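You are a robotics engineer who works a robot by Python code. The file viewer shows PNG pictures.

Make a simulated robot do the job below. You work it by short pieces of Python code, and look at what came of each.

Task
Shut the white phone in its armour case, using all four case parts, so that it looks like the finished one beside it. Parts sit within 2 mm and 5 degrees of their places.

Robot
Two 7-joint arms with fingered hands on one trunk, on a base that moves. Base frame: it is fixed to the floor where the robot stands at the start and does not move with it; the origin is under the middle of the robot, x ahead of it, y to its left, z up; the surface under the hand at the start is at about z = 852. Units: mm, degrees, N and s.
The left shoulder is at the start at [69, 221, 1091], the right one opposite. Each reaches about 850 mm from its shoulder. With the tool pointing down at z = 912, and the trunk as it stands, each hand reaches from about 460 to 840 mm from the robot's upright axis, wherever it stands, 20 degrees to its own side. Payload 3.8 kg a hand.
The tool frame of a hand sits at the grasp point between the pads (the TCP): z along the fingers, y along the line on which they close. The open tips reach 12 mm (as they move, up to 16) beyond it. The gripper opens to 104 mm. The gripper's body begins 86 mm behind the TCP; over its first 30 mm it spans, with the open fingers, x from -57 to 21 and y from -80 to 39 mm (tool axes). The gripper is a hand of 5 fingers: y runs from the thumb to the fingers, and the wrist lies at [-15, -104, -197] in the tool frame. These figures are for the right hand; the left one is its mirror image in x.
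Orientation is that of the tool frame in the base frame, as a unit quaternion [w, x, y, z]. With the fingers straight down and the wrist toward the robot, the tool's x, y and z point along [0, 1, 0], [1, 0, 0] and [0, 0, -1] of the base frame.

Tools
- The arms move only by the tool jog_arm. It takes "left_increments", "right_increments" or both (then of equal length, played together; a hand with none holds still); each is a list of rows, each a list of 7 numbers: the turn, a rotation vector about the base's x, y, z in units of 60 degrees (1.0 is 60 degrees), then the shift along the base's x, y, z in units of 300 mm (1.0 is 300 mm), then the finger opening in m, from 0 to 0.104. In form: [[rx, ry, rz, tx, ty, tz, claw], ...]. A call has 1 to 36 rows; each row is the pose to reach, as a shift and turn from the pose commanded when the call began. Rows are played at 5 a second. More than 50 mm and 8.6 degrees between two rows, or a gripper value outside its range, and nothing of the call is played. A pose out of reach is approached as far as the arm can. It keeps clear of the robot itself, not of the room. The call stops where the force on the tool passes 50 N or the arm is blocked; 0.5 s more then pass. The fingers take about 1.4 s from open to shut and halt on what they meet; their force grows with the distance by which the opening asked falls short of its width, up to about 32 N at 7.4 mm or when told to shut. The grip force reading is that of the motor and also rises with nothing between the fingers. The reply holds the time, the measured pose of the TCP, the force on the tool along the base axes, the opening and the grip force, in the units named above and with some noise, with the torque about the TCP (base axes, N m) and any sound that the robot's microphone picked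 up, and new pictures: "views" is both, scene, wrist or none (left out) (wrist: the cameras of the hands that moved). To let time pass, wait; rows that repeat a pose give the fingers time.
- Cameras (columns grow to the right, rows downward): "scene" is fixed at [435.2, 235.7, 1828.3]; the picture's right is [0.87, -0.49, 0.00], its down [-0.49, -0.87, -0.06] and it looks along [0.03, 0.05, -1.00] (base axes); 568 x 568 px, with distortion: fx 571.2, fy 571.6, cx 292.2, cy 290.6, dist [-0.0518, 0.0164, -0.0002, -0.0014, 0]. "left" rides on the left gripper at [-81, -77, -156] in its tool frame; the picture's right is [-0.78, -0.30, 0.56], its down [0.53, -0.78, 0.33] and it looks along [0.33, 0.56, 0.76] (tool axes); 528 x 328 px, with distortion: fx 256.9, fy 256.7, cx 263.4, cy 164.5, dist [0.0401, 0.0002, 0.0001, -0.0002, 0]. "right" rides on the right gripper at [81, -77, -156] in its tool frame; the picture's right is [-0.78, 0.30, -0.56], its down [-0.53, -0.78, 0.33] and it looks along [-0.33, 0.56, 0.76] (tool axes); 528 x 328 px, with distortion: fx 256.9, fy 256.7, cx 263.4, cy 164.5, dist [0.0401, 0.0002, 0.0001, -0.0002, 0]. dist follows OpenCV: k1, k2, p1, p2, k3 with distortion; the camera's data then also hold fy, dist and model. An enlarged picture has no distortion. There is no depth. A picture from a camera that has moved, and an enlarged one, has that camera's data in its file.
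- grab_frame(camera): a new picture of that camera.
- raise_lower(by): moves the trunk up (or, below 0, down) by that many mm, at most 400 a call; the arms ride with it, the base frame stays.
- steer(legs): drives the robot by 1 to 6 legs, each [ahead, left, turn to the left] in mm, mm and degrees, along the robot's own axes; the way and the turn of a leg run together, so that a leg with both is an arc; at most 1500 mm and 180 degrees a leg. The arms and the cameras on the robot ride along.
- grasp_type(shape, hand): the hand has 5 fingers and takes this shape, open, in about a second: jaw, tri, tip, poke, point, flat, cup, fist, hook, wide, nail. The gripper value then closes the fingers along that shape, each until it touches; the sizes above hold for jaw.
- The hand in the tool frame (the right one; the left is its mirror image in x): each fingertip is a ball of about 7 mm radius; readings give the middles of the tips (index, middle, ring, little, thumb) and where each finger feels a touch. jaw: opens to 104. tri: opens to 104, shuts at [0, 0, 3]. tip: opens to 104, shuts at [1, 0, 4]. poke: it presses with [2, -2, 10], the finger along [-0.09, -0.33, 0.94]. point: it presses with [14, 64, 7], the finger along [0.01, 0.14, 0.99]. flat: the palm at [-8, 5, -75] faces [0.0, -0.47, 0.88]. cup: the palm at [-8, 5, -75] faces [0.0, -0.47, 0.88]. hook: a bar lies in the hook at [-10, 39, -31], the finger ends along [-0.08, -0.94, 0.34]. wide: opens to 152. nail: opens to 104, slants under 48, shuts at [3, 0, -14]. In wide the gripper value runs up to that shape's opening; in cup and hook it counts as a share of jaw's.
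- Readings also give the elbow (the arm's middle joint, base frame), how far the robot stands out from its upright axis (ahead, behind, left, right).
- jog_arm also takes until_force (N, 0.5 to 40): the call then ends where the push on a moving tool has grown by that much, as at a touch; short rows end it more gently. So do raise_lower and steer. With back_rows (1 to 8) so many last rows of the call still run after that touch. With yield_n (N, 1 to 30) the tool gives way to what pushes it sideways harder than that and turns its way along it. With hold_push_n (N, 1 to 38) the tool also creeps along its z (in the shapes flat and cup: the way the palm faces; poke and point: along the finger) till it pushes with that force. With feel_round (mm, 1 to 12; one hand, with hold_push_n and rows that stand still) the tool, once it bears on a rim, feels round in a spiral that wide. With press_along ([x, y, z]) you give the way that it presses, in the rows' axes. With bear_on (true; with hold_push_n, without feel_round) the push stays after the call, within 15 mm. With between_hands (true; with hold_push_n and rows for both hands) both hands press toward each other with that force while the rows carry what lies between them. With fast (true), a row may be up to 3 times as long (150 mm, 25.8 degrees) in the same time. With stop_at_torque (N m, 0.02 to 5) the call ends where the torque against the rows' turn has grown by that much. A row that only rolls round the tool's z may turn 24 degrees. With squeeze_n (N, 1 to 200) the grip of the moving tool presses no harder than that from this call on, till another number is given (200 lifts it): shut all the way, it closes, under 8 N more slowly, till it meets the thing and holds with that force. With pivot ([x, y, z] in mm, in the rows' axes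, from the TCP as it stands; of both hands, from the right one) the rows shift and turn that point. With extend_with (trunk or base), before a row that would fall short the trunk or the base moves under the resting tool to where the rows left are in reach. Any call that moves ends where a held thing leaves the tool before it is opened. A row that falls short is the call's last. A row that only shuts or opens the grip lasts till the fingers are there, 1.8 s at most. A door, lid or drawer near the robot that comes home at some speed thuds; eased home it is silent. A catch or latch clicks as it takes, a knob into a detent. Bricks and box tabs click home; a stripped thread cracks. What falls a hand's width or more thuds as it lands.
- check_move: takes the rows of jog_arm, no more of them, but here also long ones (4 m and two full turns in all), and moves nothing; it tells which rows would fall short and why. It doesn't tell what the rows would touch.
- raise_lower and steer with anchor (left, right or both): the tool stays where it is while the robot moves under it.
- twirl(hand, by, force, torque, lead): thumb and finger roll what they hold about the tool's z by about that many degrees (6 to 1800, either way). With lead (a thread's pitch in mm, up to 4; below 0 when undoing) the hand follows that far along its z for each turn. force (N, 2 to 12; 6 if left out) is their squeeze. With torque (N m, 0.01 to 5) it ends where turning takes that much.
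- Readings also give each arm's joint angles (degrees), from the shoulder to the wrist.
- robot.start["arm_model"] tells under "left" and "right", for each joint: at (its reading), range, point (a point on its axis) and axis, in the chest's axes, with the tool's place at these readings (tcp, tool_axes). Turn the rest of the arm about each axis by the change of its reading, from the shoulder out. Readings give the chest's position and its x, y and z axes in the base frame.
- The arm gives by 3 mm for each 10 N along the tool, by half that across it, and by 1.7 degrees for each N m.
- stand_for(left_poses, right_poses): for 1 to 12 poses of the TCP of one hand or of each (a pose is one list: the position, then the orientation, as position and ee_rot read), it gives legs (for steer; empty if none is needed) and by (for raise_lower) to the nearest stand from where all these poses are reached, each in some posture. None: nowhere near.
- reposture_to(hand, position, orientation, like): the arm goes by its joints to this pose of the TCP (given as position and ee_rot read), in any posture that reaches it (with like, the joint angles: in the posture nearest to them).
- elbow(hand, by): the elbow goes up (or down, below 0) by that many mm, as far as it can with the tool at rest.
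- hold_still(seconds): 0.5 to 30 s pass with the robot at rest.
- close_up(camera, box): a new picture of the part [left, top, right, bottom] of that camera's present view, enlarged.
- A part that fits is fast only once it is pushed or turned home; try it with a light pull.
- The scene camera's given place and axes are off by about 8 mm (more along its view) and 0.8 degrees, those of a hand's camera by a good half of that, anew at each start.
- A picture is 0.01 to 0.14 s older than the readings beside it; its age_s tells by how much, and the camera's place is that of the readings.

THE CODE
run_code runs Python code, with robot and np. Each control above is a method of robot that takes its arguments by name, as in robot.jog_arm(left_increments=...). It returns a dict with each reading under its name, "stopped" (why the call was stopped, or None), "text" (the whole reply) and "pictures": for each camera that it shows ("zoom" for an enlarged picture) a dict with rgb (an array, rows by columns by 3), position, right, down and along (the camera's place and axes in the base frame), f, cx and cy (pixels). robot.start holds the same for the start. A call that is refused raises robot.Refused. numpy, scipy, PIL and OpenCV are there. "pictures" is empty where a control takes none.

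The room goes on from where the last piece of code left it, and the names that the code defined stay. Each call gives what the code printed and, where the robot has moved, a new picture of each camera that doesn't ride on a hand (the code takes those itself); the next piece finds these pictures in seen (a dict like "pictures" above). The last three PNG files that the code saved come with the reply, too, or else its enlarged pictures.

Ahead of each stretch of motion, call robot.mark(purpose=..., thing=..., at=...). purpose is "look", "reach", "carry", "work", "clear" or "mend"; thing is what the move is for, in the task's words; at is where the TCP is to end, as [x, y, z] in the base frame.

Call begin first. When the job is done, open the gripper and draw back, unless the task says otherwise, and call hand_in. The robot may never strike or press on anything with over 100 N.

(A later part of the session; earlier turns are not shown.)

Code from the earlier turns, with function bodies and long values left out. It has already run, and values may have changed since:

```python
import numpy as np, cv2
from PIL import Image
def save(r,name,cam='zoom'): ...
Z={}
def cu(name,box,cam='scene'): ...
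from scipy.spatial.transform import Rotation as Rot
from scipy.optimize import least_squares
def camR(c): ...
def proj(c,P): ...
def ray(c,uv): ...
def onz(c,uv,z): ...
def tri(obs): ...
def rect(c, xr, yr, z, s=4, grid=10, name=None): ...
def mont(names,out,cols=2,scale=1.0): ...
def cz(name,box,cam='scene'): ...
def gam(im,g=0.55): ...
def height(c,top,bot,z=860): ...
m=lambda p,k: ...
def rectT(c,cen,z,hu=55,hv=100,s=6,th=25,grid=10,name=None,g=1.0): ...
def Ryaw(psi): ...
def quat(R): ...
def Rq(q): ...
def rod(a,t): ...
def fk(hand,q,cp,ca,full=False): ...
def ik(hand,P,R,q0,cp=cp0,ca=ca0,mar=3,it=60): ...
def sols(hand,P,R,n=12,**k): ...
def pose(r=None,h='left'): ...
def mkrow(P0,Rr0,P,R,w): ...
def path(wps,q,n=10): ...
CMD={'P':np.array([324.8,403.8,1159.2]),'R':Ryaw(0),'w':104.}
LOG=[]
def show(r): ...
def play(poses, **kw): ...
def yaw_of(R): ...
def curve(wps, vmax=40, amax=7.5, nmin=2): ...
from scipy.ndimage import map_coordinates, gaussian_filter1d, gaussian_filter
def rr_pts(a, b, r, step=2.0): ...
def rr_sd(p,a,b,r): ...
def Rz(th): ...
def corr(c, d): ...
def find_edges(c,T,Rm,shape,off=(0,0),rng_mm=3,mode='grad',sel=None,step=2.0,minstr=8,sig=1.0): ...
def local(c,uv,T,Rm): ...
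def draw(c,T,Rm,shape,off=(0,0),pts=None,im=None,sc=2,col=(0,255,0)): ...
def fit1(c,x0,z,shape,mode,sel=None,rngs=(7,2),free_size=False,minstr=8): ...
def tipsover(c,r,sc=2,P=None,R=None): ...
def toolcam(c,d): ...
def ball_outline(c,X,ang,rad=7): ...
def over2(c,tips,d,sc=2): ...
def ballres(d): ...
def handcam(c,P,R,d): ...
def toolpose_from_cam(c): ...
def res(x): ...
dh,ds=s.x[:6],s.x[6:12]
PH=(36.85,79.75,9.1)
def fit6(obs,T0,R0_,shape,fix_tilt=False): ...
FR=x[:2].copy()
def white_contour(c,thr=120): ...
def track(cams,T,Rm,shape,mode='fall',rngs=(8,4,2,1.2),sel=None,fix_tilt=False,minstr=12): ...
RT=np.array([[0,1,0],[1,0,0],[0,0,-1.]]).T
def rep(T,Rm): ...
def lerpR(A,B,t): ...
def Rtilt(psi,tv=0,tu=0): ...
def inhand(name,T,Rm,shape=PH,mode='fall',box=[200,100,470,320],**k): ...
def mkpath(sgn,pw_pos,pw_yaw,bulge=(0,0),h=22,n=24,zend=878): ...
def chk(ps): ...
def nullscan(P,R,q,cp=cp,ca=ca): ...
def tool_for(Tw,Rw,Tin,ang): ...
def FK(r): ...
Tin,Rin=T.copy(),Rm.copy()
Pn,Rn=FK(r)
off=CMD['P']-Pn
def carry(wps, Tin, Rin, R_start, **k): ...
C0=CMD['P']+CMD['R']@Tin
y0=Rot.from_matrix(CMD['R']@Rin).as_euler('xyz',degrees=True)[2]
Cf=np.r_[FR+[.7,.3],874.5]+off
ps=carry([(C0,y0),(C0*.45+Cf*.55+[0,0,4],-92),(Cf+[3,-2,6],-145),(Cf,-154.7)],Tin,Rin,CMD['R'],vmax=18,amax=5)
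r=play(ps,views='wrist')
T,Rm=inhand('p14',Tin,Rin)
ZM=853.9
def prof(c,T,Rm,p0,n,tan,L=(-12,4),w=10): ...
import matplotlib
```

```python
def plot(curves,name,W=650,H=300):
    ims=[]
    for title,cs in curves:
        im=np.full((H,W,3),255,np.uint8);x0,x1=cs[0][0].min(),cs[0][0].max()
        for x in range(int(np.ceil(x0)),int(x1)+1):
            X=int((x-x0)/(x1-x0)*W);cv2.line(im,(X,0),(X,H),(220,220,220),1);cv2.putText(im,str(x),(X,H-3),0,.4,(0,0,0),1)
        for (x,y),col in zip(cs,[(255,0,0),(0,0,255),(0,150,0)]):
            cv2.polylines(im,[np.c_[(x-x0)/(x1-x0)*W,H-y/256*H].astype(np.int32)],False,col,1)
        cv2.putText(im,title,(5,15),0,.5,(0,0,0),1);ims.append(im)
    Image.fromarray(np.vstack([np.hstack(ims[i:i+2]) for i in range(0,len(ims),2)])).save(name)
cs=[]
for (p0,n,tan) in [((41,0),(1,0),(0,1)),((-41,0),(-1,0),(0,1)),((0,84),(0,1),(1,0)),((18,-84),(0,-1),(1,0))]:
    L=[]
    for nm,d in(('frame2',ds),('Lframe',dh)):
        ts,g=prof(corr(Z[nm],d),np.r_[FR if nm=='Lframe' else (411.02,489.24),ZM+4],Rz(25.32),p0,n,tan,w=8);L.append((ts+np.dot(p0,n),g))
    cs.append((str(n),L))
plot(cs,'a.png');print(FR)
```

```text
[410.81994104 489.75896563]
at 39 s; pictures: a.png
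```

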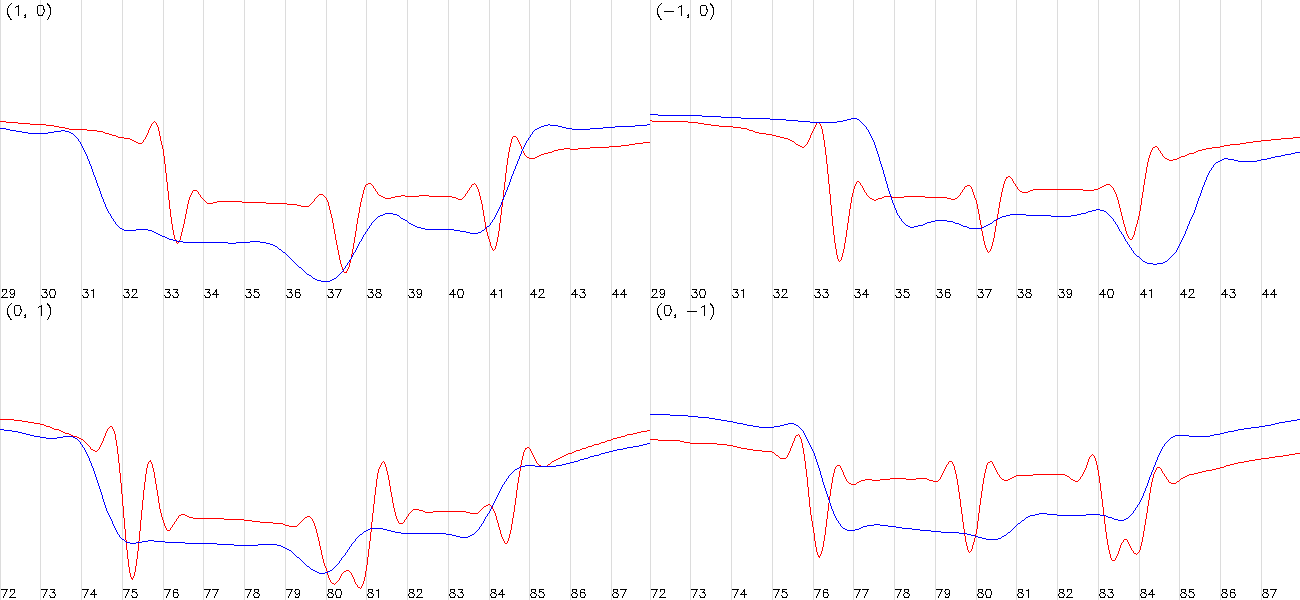

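```python
def uvax(th): t=np.radians(th);return np.array([np.cos(t),np.sin(t),0]),np.array([-np.sin(t),np.cos(t),0])
u_,v_=uvax(25.32)
FT=np.r_[411.02,489.24,ZM+4]+.1*u_+.53*v_;FRm=Rz(25.32)
FO=(40.95,83.9,13.2);FP=(37.4,80.3,9.6)
def relfit(scams,hcams,Tin,Rin,x0,tgtT,tgtR,tshape,pshape,pmode='fall',tmode='line',psel=None,tsel=None,rngs=(3,1.5,.8),flip=0,pstr=12,tstr=1.5,zprior=None,prng=2):
    # x: part's top centre and angles in the target's axes
    x=np.array(x0,float)
    def poses(x):
        Rr=Rot.from_euler('xyz',x[3:],degrees=True).as_matrix()@Rz(flip)
        Rt=Rin@Rr.T
        return tgtT+tgtR@x[:3],tgtR@Rr,Tin-Rt@x[:3],Rt
    for rg in rngs:
        Tw,Rw,Tt,Rt=poses(x)
        so=[(c,find_edges(c,Tw,Rw,pshape,rng_mm=rg*prng,mode=pmode,sel=psel,minstr=pstr)) for c in scams]
        ho=[(c,find_edges(c,Tt,Rt,tshape,rng_mm=rg,mode=tmode,sel=tsel,minstr=tstr,step=1.5)) for c in hcams]
        def f(y):
            Tw,Rw,Tt,Rt=poses(y)
            o=[rr_sd(local(c,e,Tw,Rw),*pshape) for c,e in so if len(e)]+[rr_sd(local(c,e,Tt,Rt),*tshape) for c,e in ho if len(e)]
            return np.r_[np.concatenate(o),(y[3:5]-np.array(x0[3:5]))*.3]
        s=least_squares(f,x,loss='cauchy',f_scale=.15*rg);x=s.x
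    Tw,Rw,Tt,Rt=poses(x)
    print('rel',x.round(2),'med',np.median(np.abs(s.fun)).round(3),[len(e) for c,e in so+ho])
    ims=[draw(dict(c,rgb=gam(c['rgb'],.6)),Tt,Rt,tshape,pts=e,sc=1.3) for c,e in ho]
    if len(ims)%2: ims.append(ims[0]*0)
    Image.fromarray(np.vstack([np.hstack(ims[i:i+2]) for i in range(0,len(ims),2)])).save('a.png')
    if so: Image.fromarray(draw(so[0][0],Tw,Rw,pshape,pts=so[0][1],sc=1.6)).save('c.png')
    return x
Tin,Rin=T.copy(),Rm.copy()
Pn,Rn=FK(r);Rr=FRm.T@Rn@Rin@Rz(180);print(Rot.from_matrix(Rr).as_euler('xyz',degrees=True),FRm.T@(Pn+Rn@Tin-[0,0,1.2]-FT))
xs,e,sd=fit1(corr(Z['s14'],ds),(410,490,25.3),873.5,PH,'fall',rngs=(5,2),minstr=12);print(FRm.T@(np.r_[xs[:2],873.5]-FT),xs[2]-25.32)
x0=np.r_[FRm.T@(np.r_[xs[:2],873.5]-FT),0,0,xs[2]-25.32]
tsel=lambda p,n:(p[:,0]>30)&((p[:,1]>10)|(p[:,1]<-55))|(p[:,1]>75)&(p[:,0]>-30)
x=relfit([corr(Z['s14'],ds)],[toolcam(Z[n],dh) for n in('q1','q2','q3','q4')],Tin,Rin,x0,FT,FRm,FO,PH,flip=180,tsel=tsel,rngs=(1.5,1,.6))
```

```text
[-0.43440777  0.13133776  0.08893061] [ 0.83564653  1.01883266 15.54804519]
[ 1.17641514  1.32392168 15.6       ] 0.08450321811671557
rel [ 1.34  1.91 13.38  0.11 -0.13  0.11] med 0.066 [164, 44, 8, 32, 40]
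at 39 s; pictures: a.png, c.png
```

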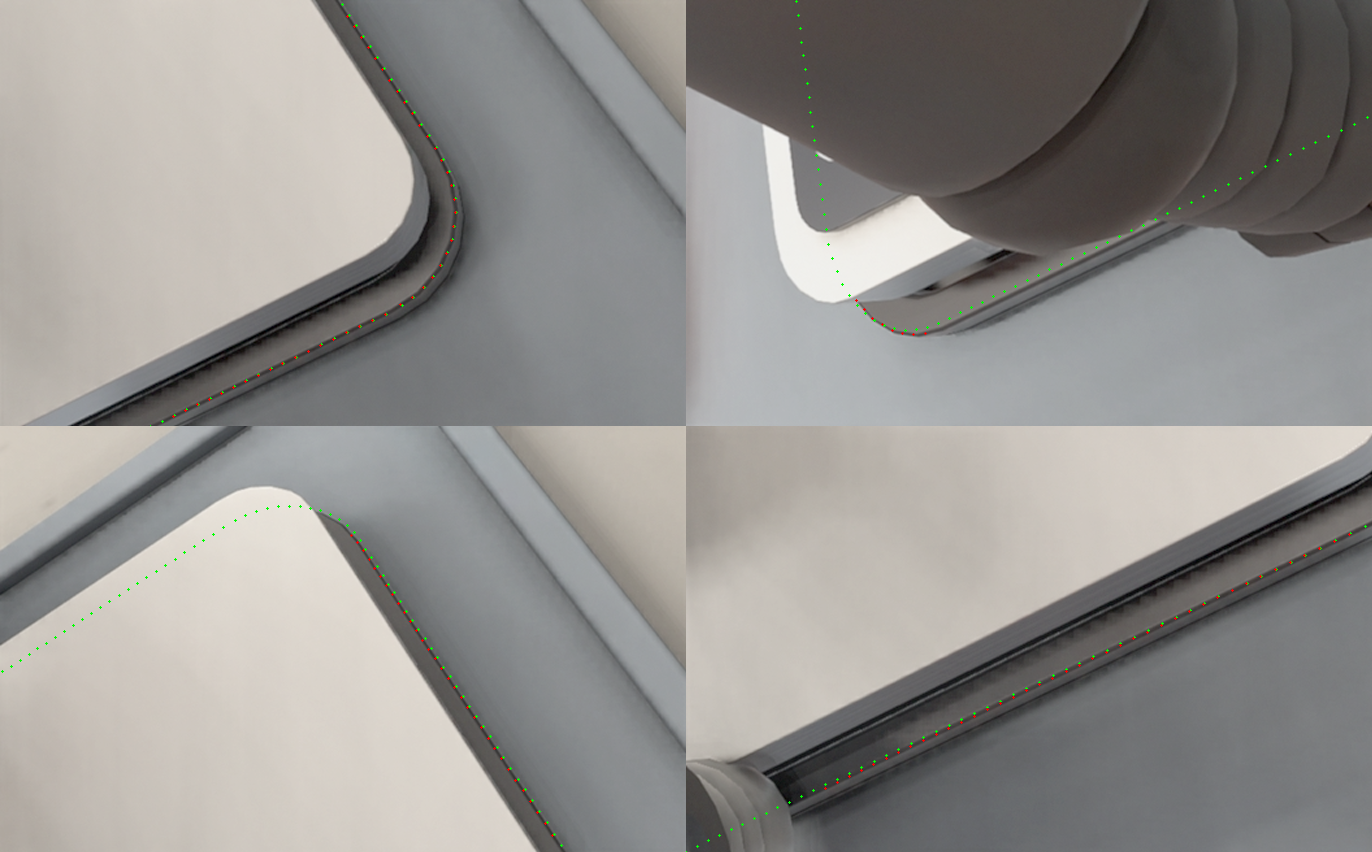

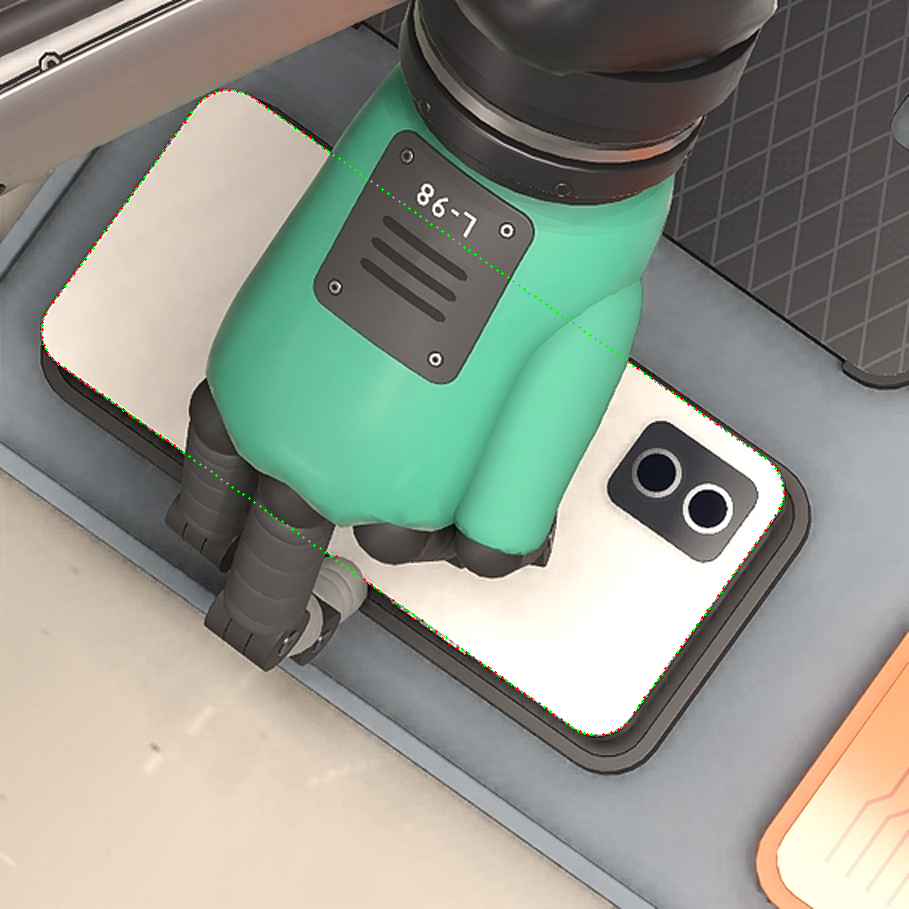

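```python
hc=[toolcam(Z[n],dh) for n in('q1','q2','q3','q4')]
T2,R2,md,obs=track(hc,Tin,Rin,PH,rngs=(1.5,.8),minstr=8);print(rep(T2,R2),md)
for xz in(13.4,15):
    x0=np.array([1.,1.5,xz,0,0,0.])
    xh=relfit([],hc,T2,R2,x0,FT,FRm,FO,PH,flip=180,tsel=tsel,rngs=(1.5,1,.6))
x=relfit([corr(Z['s14'],ds)],hc,T2,R2,np.r_[xh[:3],0,0,0],FT,FRm,FO,PH,flip=180,tsel=tsel,rngs=(1.2,.8,.6))
Ts,Rs_,md,_=track([corr(Z['s14'],ds)],FT+FRm@x[:3],FRm,PH,rngs=(2,1));print(FRm.T@(Ts-FT),Rot.from_matrix(FRm.T@Rs_).as_euler('xyz',degrees=True))
```

```text
(array([ 0.  , -1.71,  1.1 ]), array([1.02, 1.56, 0.47])) 0.01182748458916727
rel [ 1.37  2.15 14.01 -0.12  0.06 -0.06] med 0.016 [44, 20, 32, 40]
rel [ 1.37  2.15 14.01 -0.12  0.06 -0.06] med 0.016 [44, 20, 32, 40]
rel [ 1.35  2.01 12.96  0.2  -0.15  0.1 ] med 0.049 [163, 44, 18, 32, 40]
[ 1.23572063  1.52477599 14.95490502] [-0.30050135 -0.06812626  0.06271173]
at 39 s; pictures: a.png, c.png
```

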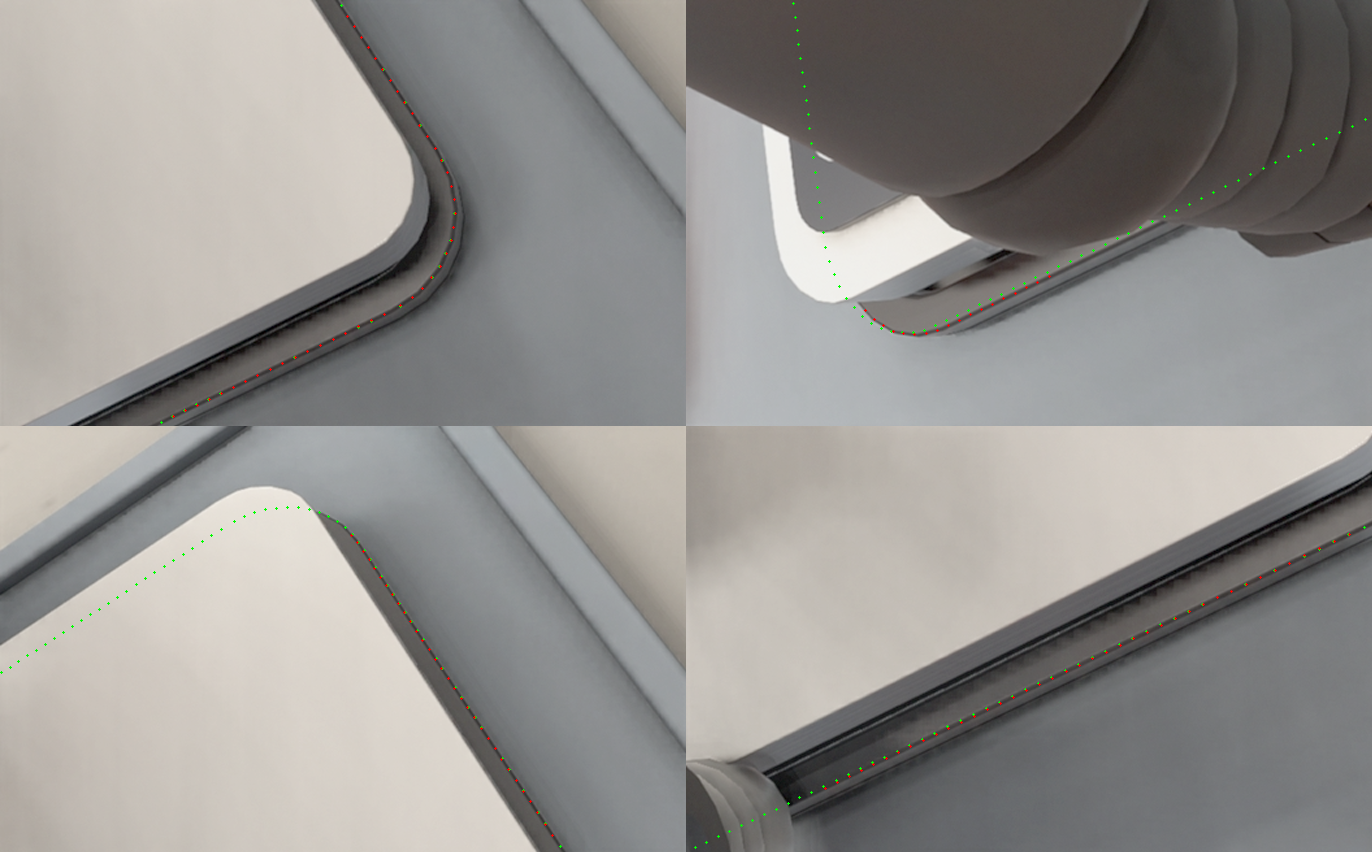

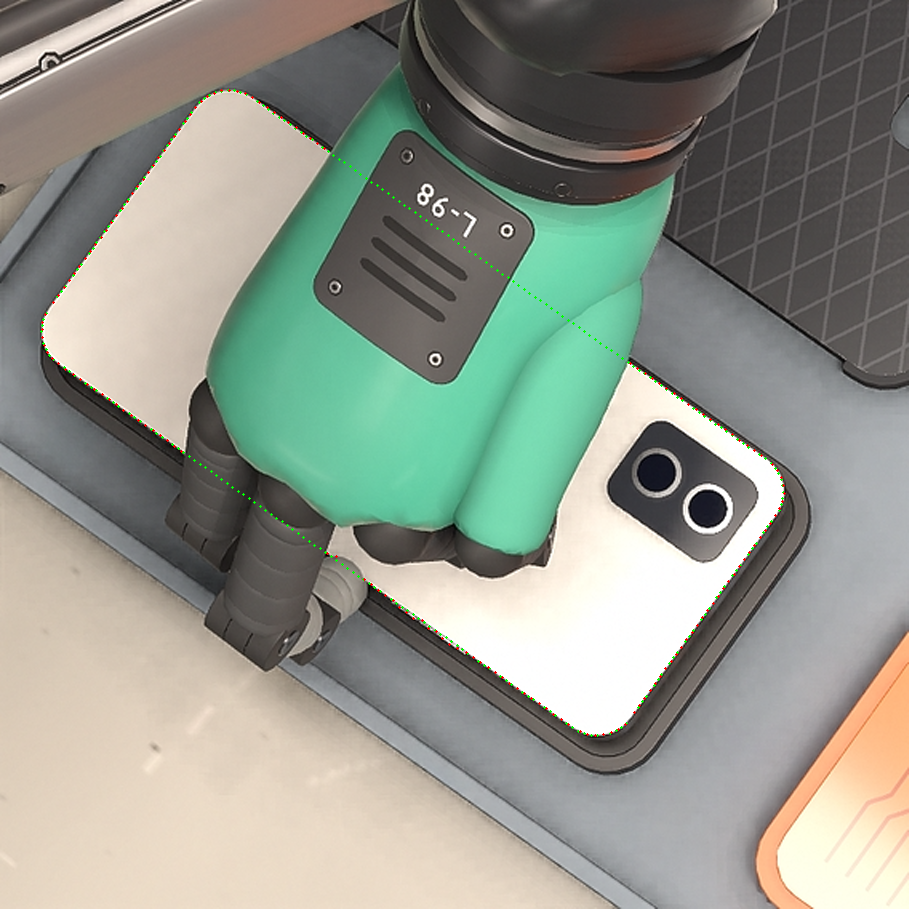

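```python
def relmove(xnow,xgoal,Tin,tgtR=FRm,n=4,w=0):
    # moves the held part from pose xnow to xgoal (both in the target's axes)
    Rn_=tgtR@Rot.from_euler('xyz',xnow[3:],degrees=True).as_matrix();Rg_=tgtR@Rot.from_euler('xyz',xgoal[3:],degrees=True).as_matrix()
    dR=Rg_@Rn_.T;dP=tgtR@(np.array(xgoal[:3])-xnow[:3]);C=CMD['P']+CMD['R']@Tin;out=[]
    for t in np.linspace(0,1,n+1)[1:]:
        t=t*t*(3-2*t);Rk=lerpR(np.eye(3),dR,t)@CMD['R'];out.append((C+dP*t-Rk@Tin,Rk,w))
    return out
ps=relmove(np.array([1.3,1.9,14,-.1,0,0.02]),[0,.5,12.5,-2.3,0,0],Tin)
print(chk(ps));r=play(ps,views='none')
def measure_phone(x0):
    cz('q1',[330,175,418,250],'left');cz('q2',[180,270,268,325],'left');cz('q3',[300,118,390,190],'left');cz('q4',[280,215,380,280],'left');cz('s15',[153,143,273,263])
    hc=[toolcam(Z[n],dh) for n in('q1','q2','q3','q4')]
    T2,R2,md,obs=track(hc,Tin,Rin,PH,rngs=(2,1.5,.8),minstr=8);print(rep(T2,R2),md)
    Ts,Rs_,md,_=track([corr(Z['s15'],ds)],FT+FRm@x0[:3],FRm@Rot.from_euler('xyz',x0[3:],degrees=True).as_matrix(),PH,rngs=(3,2,1))
    xs=np.r_[FRm.T@(Ts-FT),Rot.from_matrix(FRm.T@Rs_).as_euler('xyz',degrees=True)];print('scene',xs.round(2))
    return relfit([],hc,T2,R2,np.r_[xs[0],xs[1]+.3,x0[2:5],xs[5]],FT,FRm,FO,PH,flip=180,tsel=tsel,rngs=(1.2,.9,.6))
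xh=measure_phone(np.array([0,.5,12.5,-2.3,0,0]))
```

```text
every row is in reach
t 40.3 stopped None P [409.9 489.3 873.3] yaw/pitch/roll [-154.98    0.98   -1.96] F [-1.2, 0.6, -1.6] T [-0.02, 0.01, -0.01] w 68.8 gf 9.9
  tips [[-9.5, 38.9, 4.1], [8.7, 38.7, 4.3], [24.2, -5.1, -64.4], [37.1, -6.1, -70.6], [0.4, -45.0, 3.5]] q [-43.4, 115.7, 34.2, 70.7, 127.0, -109.2, -159.1]
   {'left_touch': [[-9.2, 35.0, 3.8], [8.2, 35.7, 4.0], None, None, [0.3, -39.2, 2.7]], "left joints allow a turn about the tool's z of": [20.0, -320.0]}
(array([-0.02, -1.72,  1.09]), array([0.97, 1.56, 0.47])) 0.013485829643279601
scene [ 0.56  0.12 13.46 -2.22  0.09 -0.02]
rel [ 0.39  0.61 12.36 -2.07  0.06 -0.04] med 0.013 [43, 21, 34, 39]
at 40 s; pictures: scene, a.png
```

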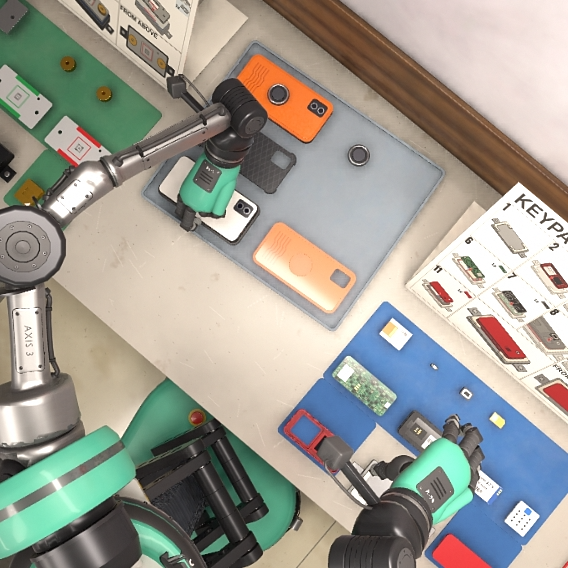

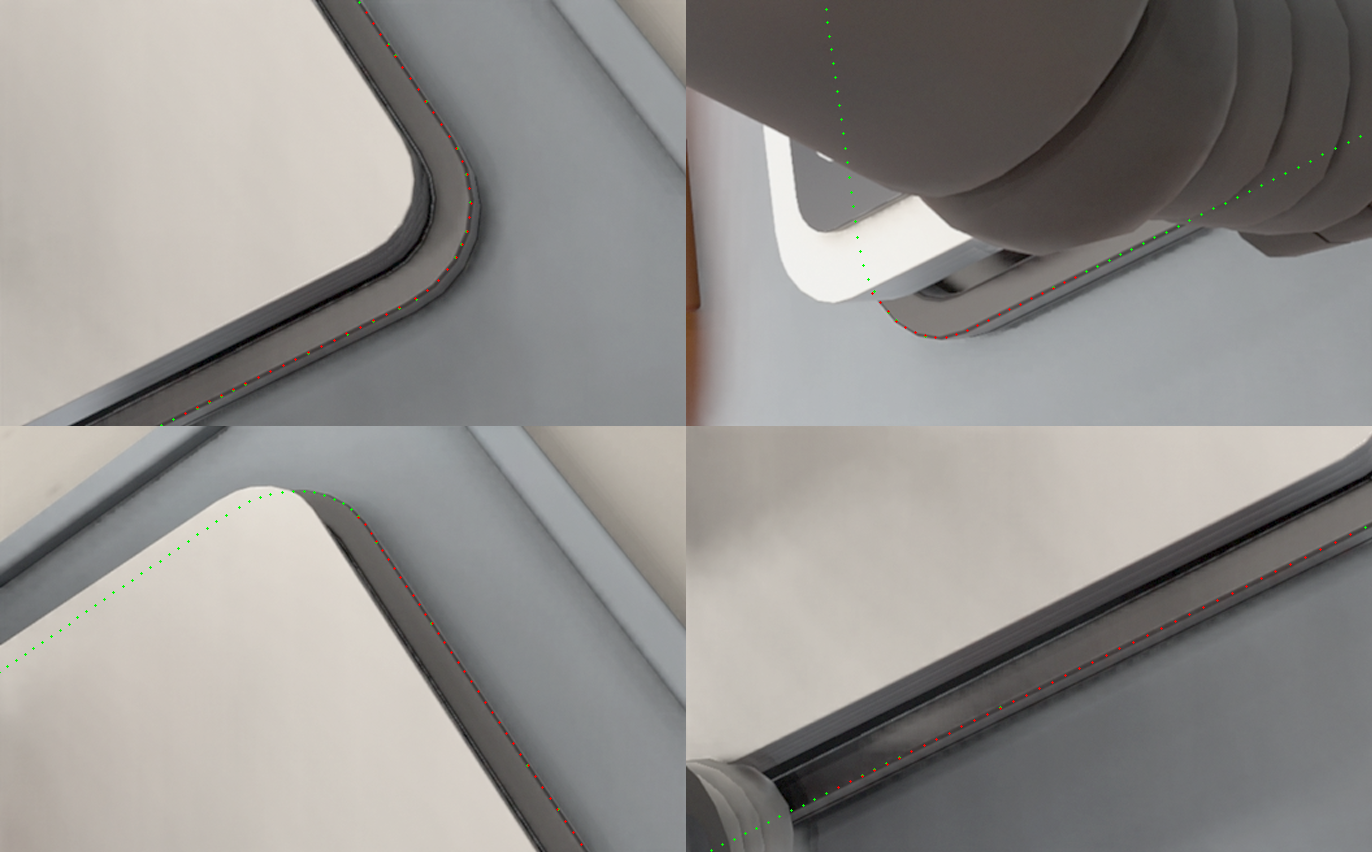

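```python
B=CMD['P']-0.45*u_;Rk=CMD['R'].copy()
r=play([(B-[0,0,z],Rk,0) for z in(.3,.9,1.6,2.3,3,3.6,4.1)],until_force=1.8,views='none');CMD['R']=Rk
xh=measure_phone(np.array([0,.5,9.5,-2.1,0,0]))
Image.fromarray(Z['s15']['rgb']).save('c.png')
```

```text
t 42.4 stopped stopped in row 7 (left hand): the force on the tool changed by as much as was asked; the commanded pose now lies on the row's line, as far along as the tool got P [410.4 488.1 871.1] yaw/pitch/roll [-154.98    0.88   -2.02] F [-0.1, 0.4, -0.8] T [0.01, -0.01, 0.02] w 68.9 gf 10.1
  tips [[-9.5, 38.9, 4.1], [9.2, 40.3, 4.4], [24.2, -5.1, -64.4], [37.1, -6.1, -70.6], [0.4, -45.0, 3.5]] q [-43.7, 115.7, 34.2, 70.9, 127.0, -108.7, -159.1]
   {'left_touch': [[-9.1, 34.4, 4.6], [9.1, 34.7, 4.8], None, None, [-0.3, -39.1, 3.9]], "left joints allow a turn about the tool's z of": [20.0, -320.0], 'stopped in row 7 (left hand)': "the force on the tool changed by as much as was asked; the commanded pose now lies on the row's line, as far along as the tool got"}
(array([ 0.14, -1.72,  1.28]), array([-0.77,  1.84,  0.54])) 0.010568683152905933
scene [ 0.21 -0.07 10.11 -0.46 -0.37  0.08]
rel [ 0.39  0.27  9.39 -0.27  0.03  0.05] med 0.012 [42, 20, 34, 40]
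at 42 s; pictures: scene, a.png, c.png
```

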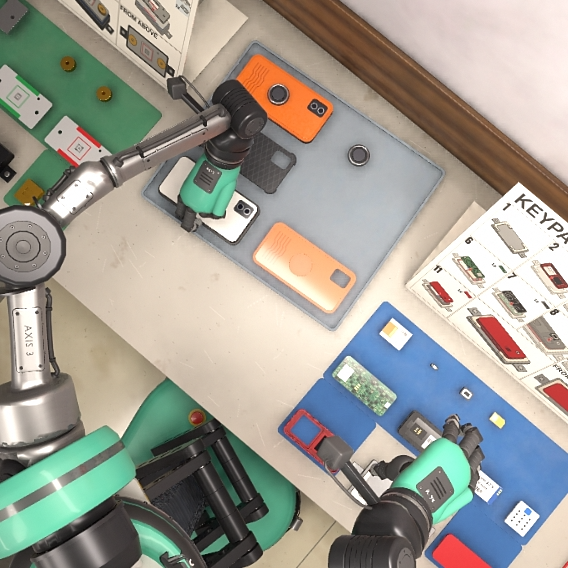

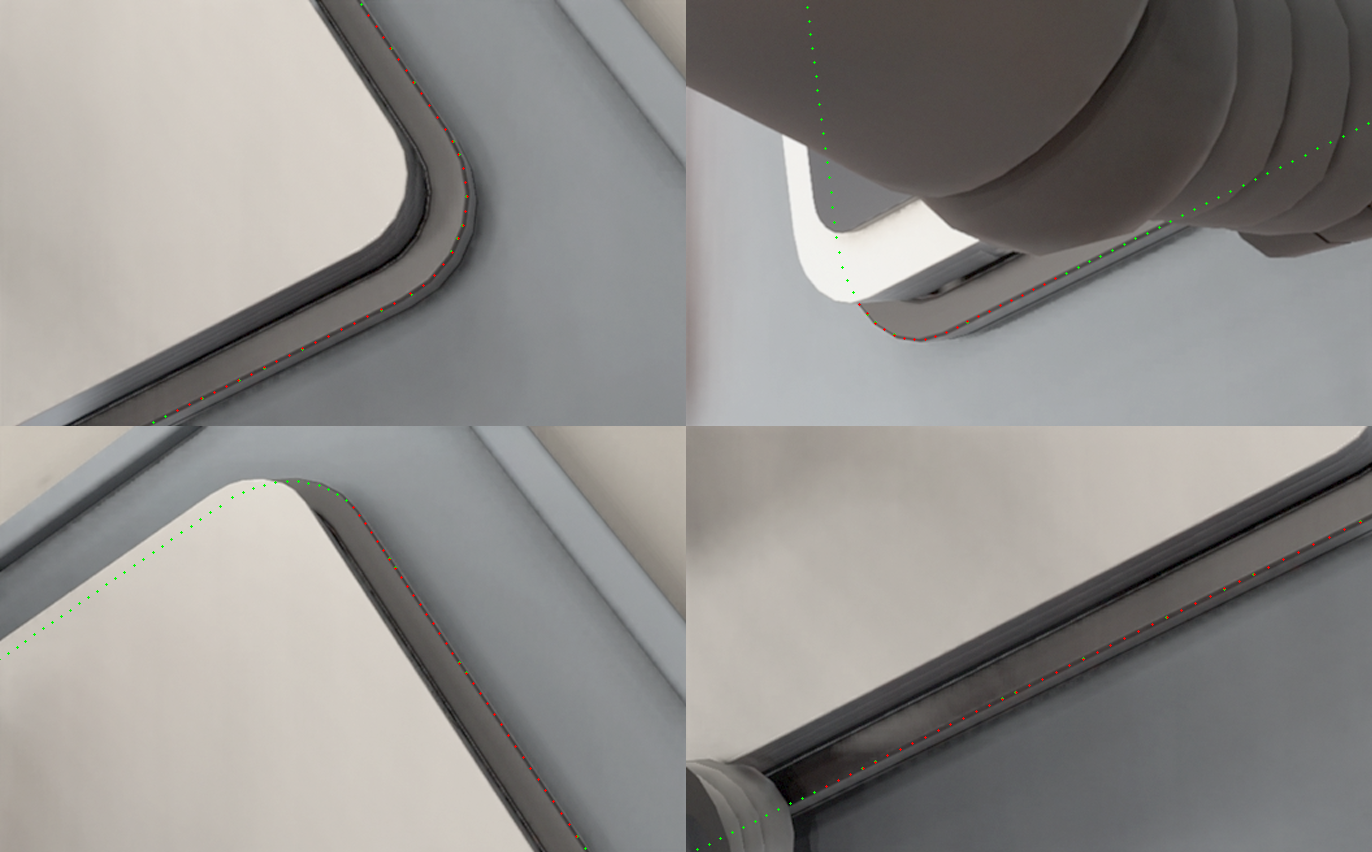

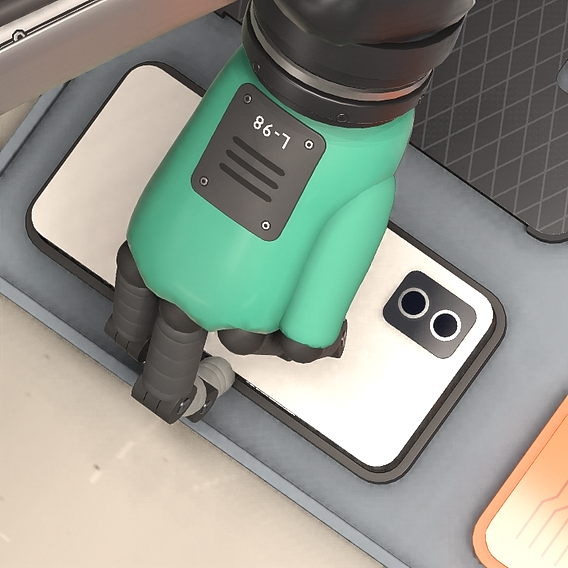

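```python
def crop(n,box,sc,g=.55):
    im=Z[n]['rgb'][box[1]:box[3],box[0]:box[2]];return gam(cv2.resize(im,None,fx=sc,fy=sc,interpolation=cv2.INTER_CUBIC),g)
A=np.hstack([crop('q1',(230,90,390,270),4),crop('q3',(190,20,350,200),4)])
cz('s16',[153,148,213,208]);cz('s17',[205,190,265,250])
Image.fromarray(A).save('a.png')
Image.fromarray(gam(np.hstack([Z['s16']['rgb'],Z['s17']['rgb']]),.6)).save('b.png')
hc={n:toolcam(Z[n],dh) for n in('q1','q2','q3','q4')}
T2,R2,md,obs=track(list(hc.values()),Tin,Rin,PH,rngs=(2,1.5,.8),minstr=8)
cs=[]
for nm,(p0,n,tan) in [('q4',((-36.85,-40),(-1,0),(0,1))),('q1',((-36.85,-60),(-1,0),(0,1))),('q1',((-18,-79.75),(0,-1),(1,0))),('q3',((15,-79.75),(0,-1),(1,0)))]:
    ts,g=prof(hc[nm],T2,R2,p0,n,tan,L=(-2,9),w=4);cs.append((nm+str(p0),[(ts,g*2)]))
plot(cs,'c.png');print((hc['q1']['position']-T2)@R2)
```

```text
[-80.08763675 -88.52914809 155.35129968]
at 42 s; pictures: a.png, b.png, c.png
```

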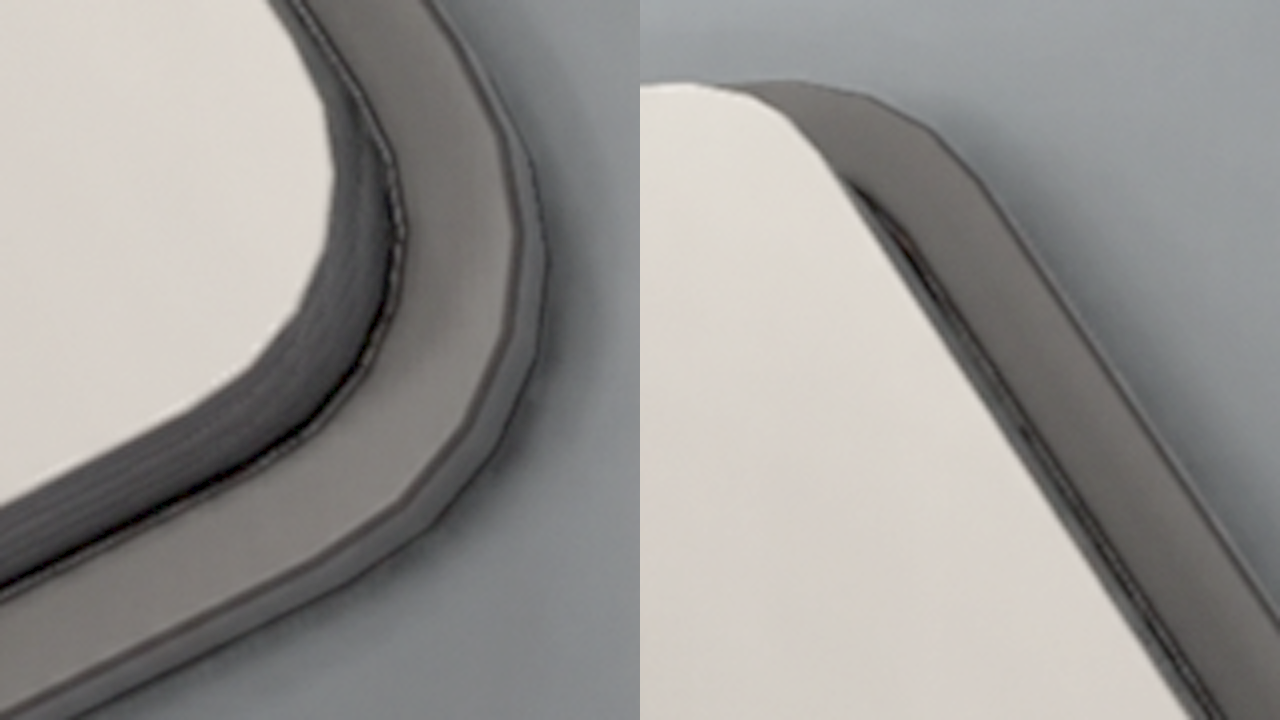

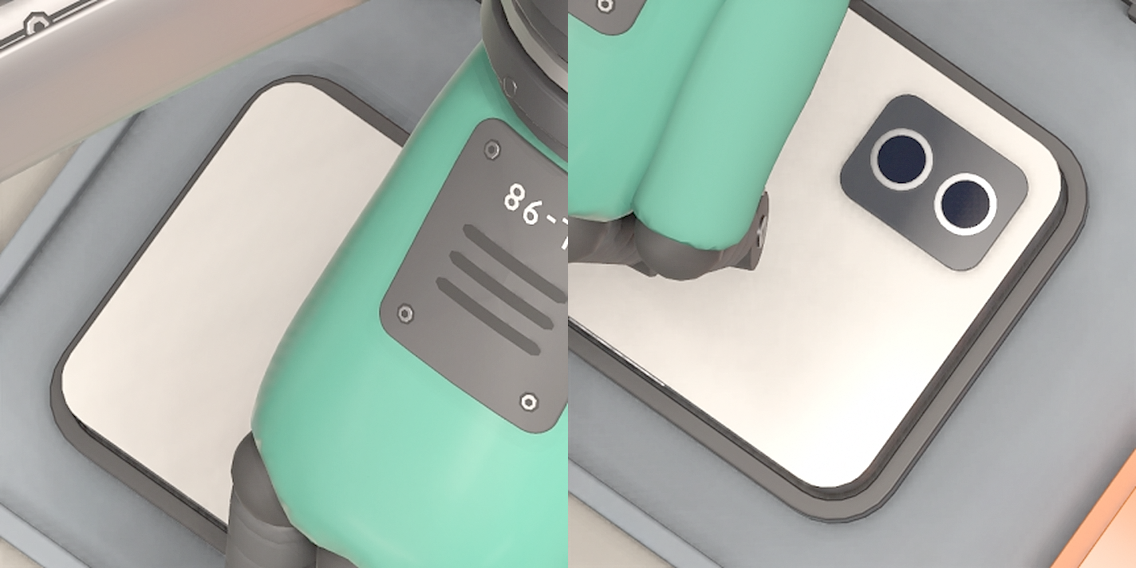

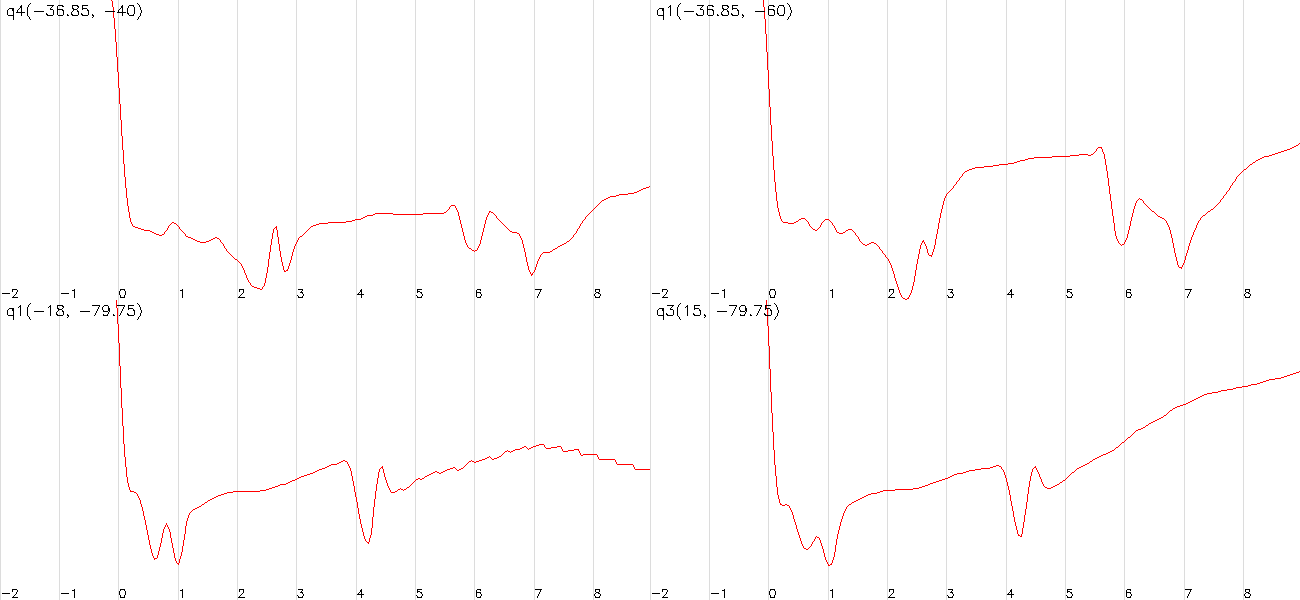

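```python
B=CMD['P'].copy()
r=play([(B+[0,0,.3],Rk,82)]*3,views='none');print(r['text'][-300:])
def measure_free(Tg,Rg,x0):
    cz('q1',[330,175,418,250],'left');cz('q2',[180,270,268,325],'left');cz('q3',[300,118,390,190],'left');cz('q4',[280,215,380,280],'left');cz('s15',[153,143,273,263]);cz('qa',[200,100,470,320],'left')
    T2,R2,md,obs=track([toolcam(Z['qa'],dh)],Tg,Rg,PH,rngs=(5,3,1.5,.8))
    hc=[toolcam(Z[n],dh) for n in('q1','q2','q3','q4')]
    T2,R2,md,obs=track(hc,T2,R2,PH,rngs=(1.5,.8),minstr=8);print(rep(T2,R2),md)
    Ts,Rs_,md,_=track([corr(Z['s15'],ds)],FT+FRm@x0[:3],FRm,PH,rngs=(3,2,1))
    xs=np.r_[FRm.T@(Ts-FT),Rot.from_matrix(FRm.T@Rs_).as_euler('xyz',degrees=True)];print('scene',xs.round(2))
    return T2,R2,hc
T3,R3,hc=measure_free(T2+[0,0,1.5],R2,np.array([0,0,8.]))
# frame in the tool frame as before the release
Rr=Rot.from_euler('xyz',xh[3:],degrees=True).as_matrix()@Rz(180);Rt=R2@Rr.T;Tt=T2-Rt@xh[:3]+[0,0,.3]
x0=np.r_[Rt.T@(T3-Tt),Rot.from_matrix(Rt.T@R3@Rz(180)).as_euler('xyz',degrees=True)];print(x0.round(2))
xh=relfit([],hc,T3,R3,x0,FT,FRm,FO,PH,flip=180,tsel=tsel,rngs=(1.2,.9,.6))
Image.fromarray(Z['s15']['rgb']).save('c.png')
```

```text
t 44.4 stopped None P [410.3 488.  871.4] yaw/pitch/roll [-154.98    0.98   -1.96] F [0.5, 0.1, 0.3] T [0.0, 0.0, -0.02] w 81.5 gf 0.1
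  tips [[-8.7, 47.9, 4.4], [8.1, 48.3, 4.4], [25.4, -7.0, -56.1], [35.8, -8.0, -62.0], [0.6, -48.9, 2.9]] q [-43.8, 115.8, 34.2, 70.8, 127.1, -108.8, -159.1]
   {'left_mean force': [-0.27, 0.01, 0.11], "left joints allow a turn about the tool's z of": [20.0, -320.0]}
nts allow a turn about the tool's z of: [20.0, -320.0]
trunk travel left (down, up): [-175.0, 281.0]
robot x, y, heading: [3.7, -2.3, 0.1]
stands out: [573.0, 381.0, 572.0, 364.0]
chest position: [29.5, -0.8, 1099.1]
chest axes: [[0.9786, 0.0, -0.2057], [0.0, 1.0, -0.0001], [0.2057, 0.0001, 0.9786]]
(array([-0.05, -2.07,  6.19]), array([-1.24,  1.89,  0.49])) 0.012690829641202939
scene [ 0.16 -0.04  5.23  0.04 -0.27  0.02]
[ 0.58  0.37  4.77  0.21 -0.02 -0.  ]
rel [ 0.33  0.26  4.83  0.2   0.09 -0.01] med 0.011 [42, 23, 34, 40]
at 44 s; pictures: scene, a.png, c.png
```

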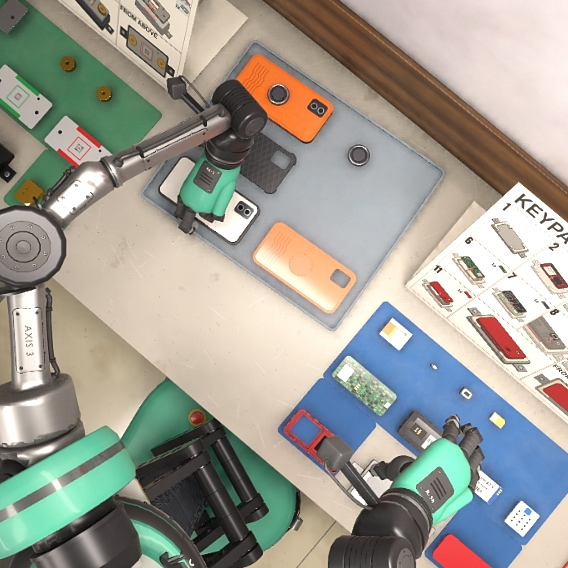

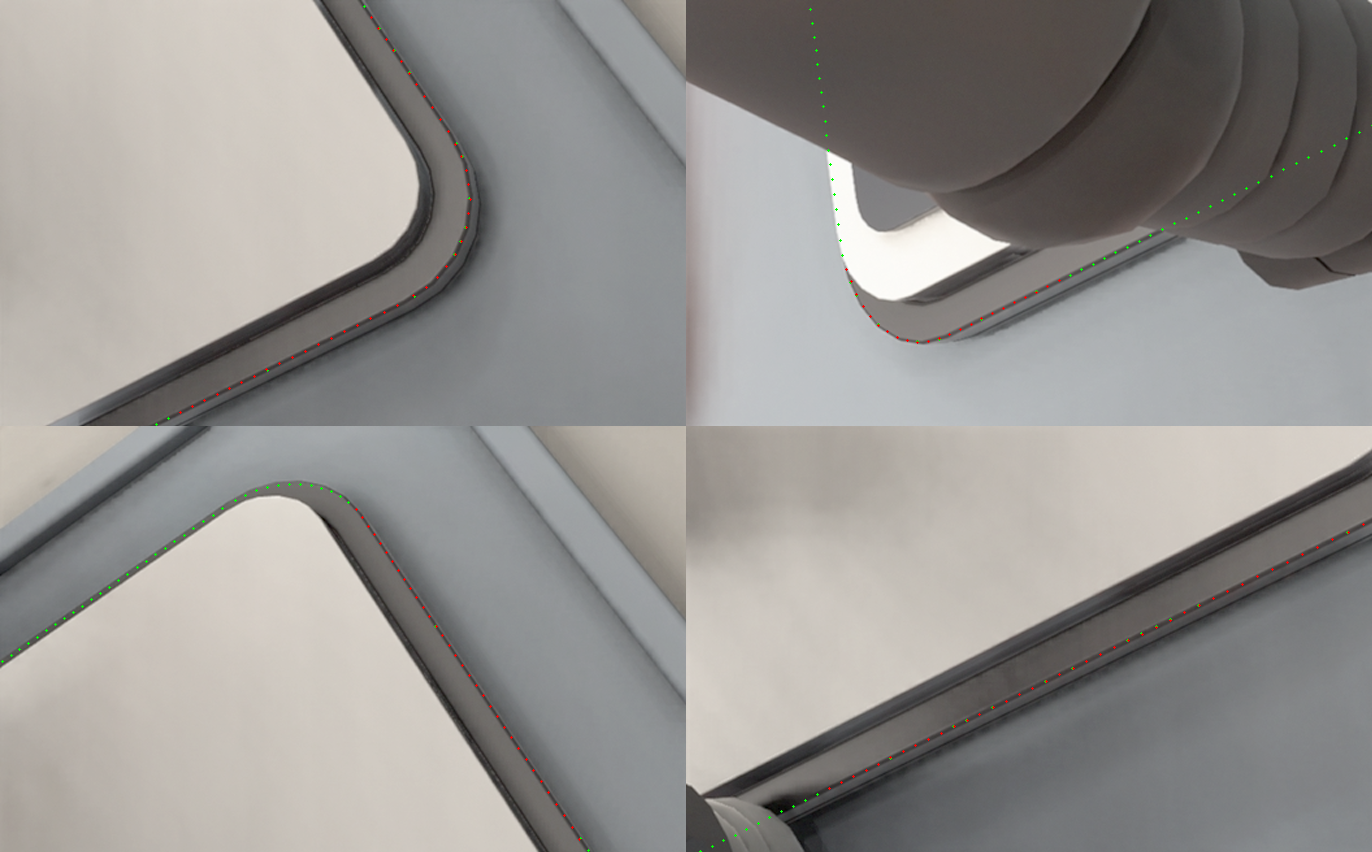

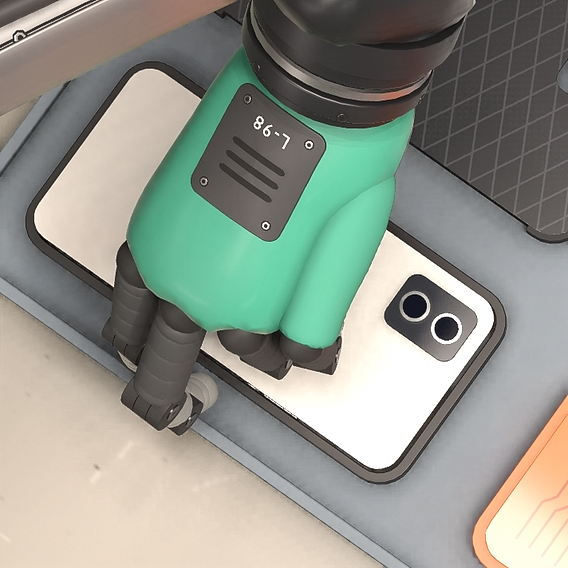

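```python
for k in LOG:
    t=[l for l in k['text'].split('\n') if any(w in l.lower() for w in('sound','heard','click','thud','micro'))]
    if t: print(k['clock'],t)
print(LOG[-1]['text'])
cz('s18',[140,30,460,350]);Image.fromarray(Z['s18']['rgb']).save('a.png')
```

```text
clock: 44.4
left_position: [410.3, 488.0, 871.4]
left_ee_rot: [0.019, 0.843, -0.537, 0.002]
left_ft_force: [0.5, 0.1, 0.3]
left_mean force: [-0.27, 0.01, 0.11]
left_ft_torque: [0.0, 0.0, -0.02]
left_grip_width: 81.5
left_grasp_force: 0.1
left_shape: tri
left_fingertips: [[-8.7, 47.9, 4.4], [8.1, 48.3, 4.4], [25.4, -7.0, -56.1], [35.8, -8.0, -62.0], [0.6, -48.9, 2.9]]
left_joint angles: [-43.8, 115.8, 34.2, 70.8, 127.1, -108.8, -159.1]
left_elbow: [199.8, 477.6, 1151.4]
right_position: [495.8, 25.0, 1093.4]
right_ee_rot: [-0.001, 0.707, 0.707, 0.0]
right_ft_force: [0.3, 1.1, 0.3]
right_mean force: [0.1, 0.14, 0.17]
right_ft_torque: [-0.01, -0.02, 0.01]
right_grip_width: 103.6
right_grasp_force: 0.0
right_shape: jaw
right_fingertips: [[6.0, 57.8, 2.9], [-11.3, 58.5, 4.0], [-27.8, 58.6, 0.1], [-43.3, 57.2, -18.5], [-0.1, -58.8, 2.7]]
right_joint angles: [138.6, 22.1, -95.3, 100.0, -91.2, 84.7, -102.0]
right_elbow: [297.3, -304.1, 1258.9]
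left joints allow a turn about the tool's z of: [20.0, -320.0]
trunk travel left (down, up): [-175.0, 281.0]
robot x, y, heading: [3.7, -2.3, 0.1]
stands out: [573.0, 381.0, 572.0, 364.0]
chest position: [29.5, -0.8, 1099.1]
chest axes: [[0.9786, 0.0, -0.2057], [0.0, 1.0, -0.0001], [0.2057, 0.0001, 0.9786]]
at 44 s; pictures: a.png
```

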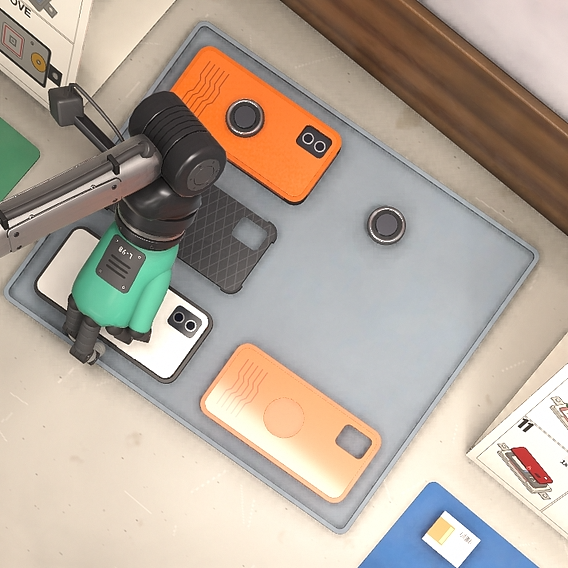

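```python
robot.mark(purpose='work',thing='press the phone into the front frame',at=[411,489,875])
B=CMD['P'].copy();Rl=Rtilt(-154.9,.6)
ps=[(B+[0,0,z],lerpR(Rk,Rl,t),w) for z,t,w in[(3,.2,82),(7,.6,82),(9,1,44),(9,1,44),(8.5,1,44),(7.5,1,44),(6.5,1,44)]]
r=play(ps,views='none')
B=CMD['P'].copy()
r=play([(B,Rl,44)]*6,hold_push_n=15,views='none');CMD['R']=Rl;print(FK(r)[0])
T3,R3,hc=measure_free(np.array([0,-1.5,11.5]),RT,np.array([0,0,5.]))
xh=relfit([],hc,T3,R3,np.array([.3,.26,4.8,0,0,0]),FT,FRm,FO,PH,flip=180,tsel=tsel,rngs=(1.2,.9,.6))
```

```text
t 46.5 stopped None P [409.3 488.9 877.2] yaw/pitch/roll [-154.93    0.78   -0.59] F [0.5, 0.0, 0.7] T [0.01, 0.01, 0.02] w 43.4 gf 0.1
  tips [[-8.8, 29.2, 4.4], [9.0, 28.3, 4.1], [25.8, -6.3, -54.4], [35.8, -8.0, -62.0], [0.5, -28.8, 3.6]] q [-42.2, 115.5, 34.0, 72.1, 126.0, -109.0, -157.6]
   {'left_touch': [None, None, None, None, [-3.9, -33.0, 12.3]], "left joints allow a turn about the tool's z of": [20.0, -310.0]}
t 47.8 stopped None P [409.9 487.8 876.6] yaw/pitch/roll [-1.5509e+02 -1.0000e-01 -6.0000e-02] F [-0.7, 0.7, 14.9] T [0.22, -0.36, 0.04] w 44.2 gf 0.2
  tips [[-8.8, 29.2, 4.4], [9.5, 28.8, 3.6], [25.8, -6.3, -54.4], [36.2, -8.4, -61.2], [0.4, -29.6, 3.4]] q [-41.9, 115.0, 34.0, 72.8, 125.4, -108.2, -157.3]
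   {'left_mean force': [0.01, 0.63, 12.17], 'left_touch': [[-13.6, 30.2, 12.0], None, None, None, [-3.8, -33.1, 11.4]], "left joints allow a turn about the tool's z of": [20.0, -310.0]}
[408.31506075 487.33888907 876.75566   ]
(array([-0.59, -2.5 , 11.82]), array([-0.06,  0.09,  0.51])) 0.011200616967562027
scene [ 0.19 -0.14  5.07  0.05 -0.25  0.03]
rel [0.34 0.19 4.74 0.17 0.13 0.01] med 0.011 [43, 23, 32, 38]
at 48 s; pictures: scene, a.png
```

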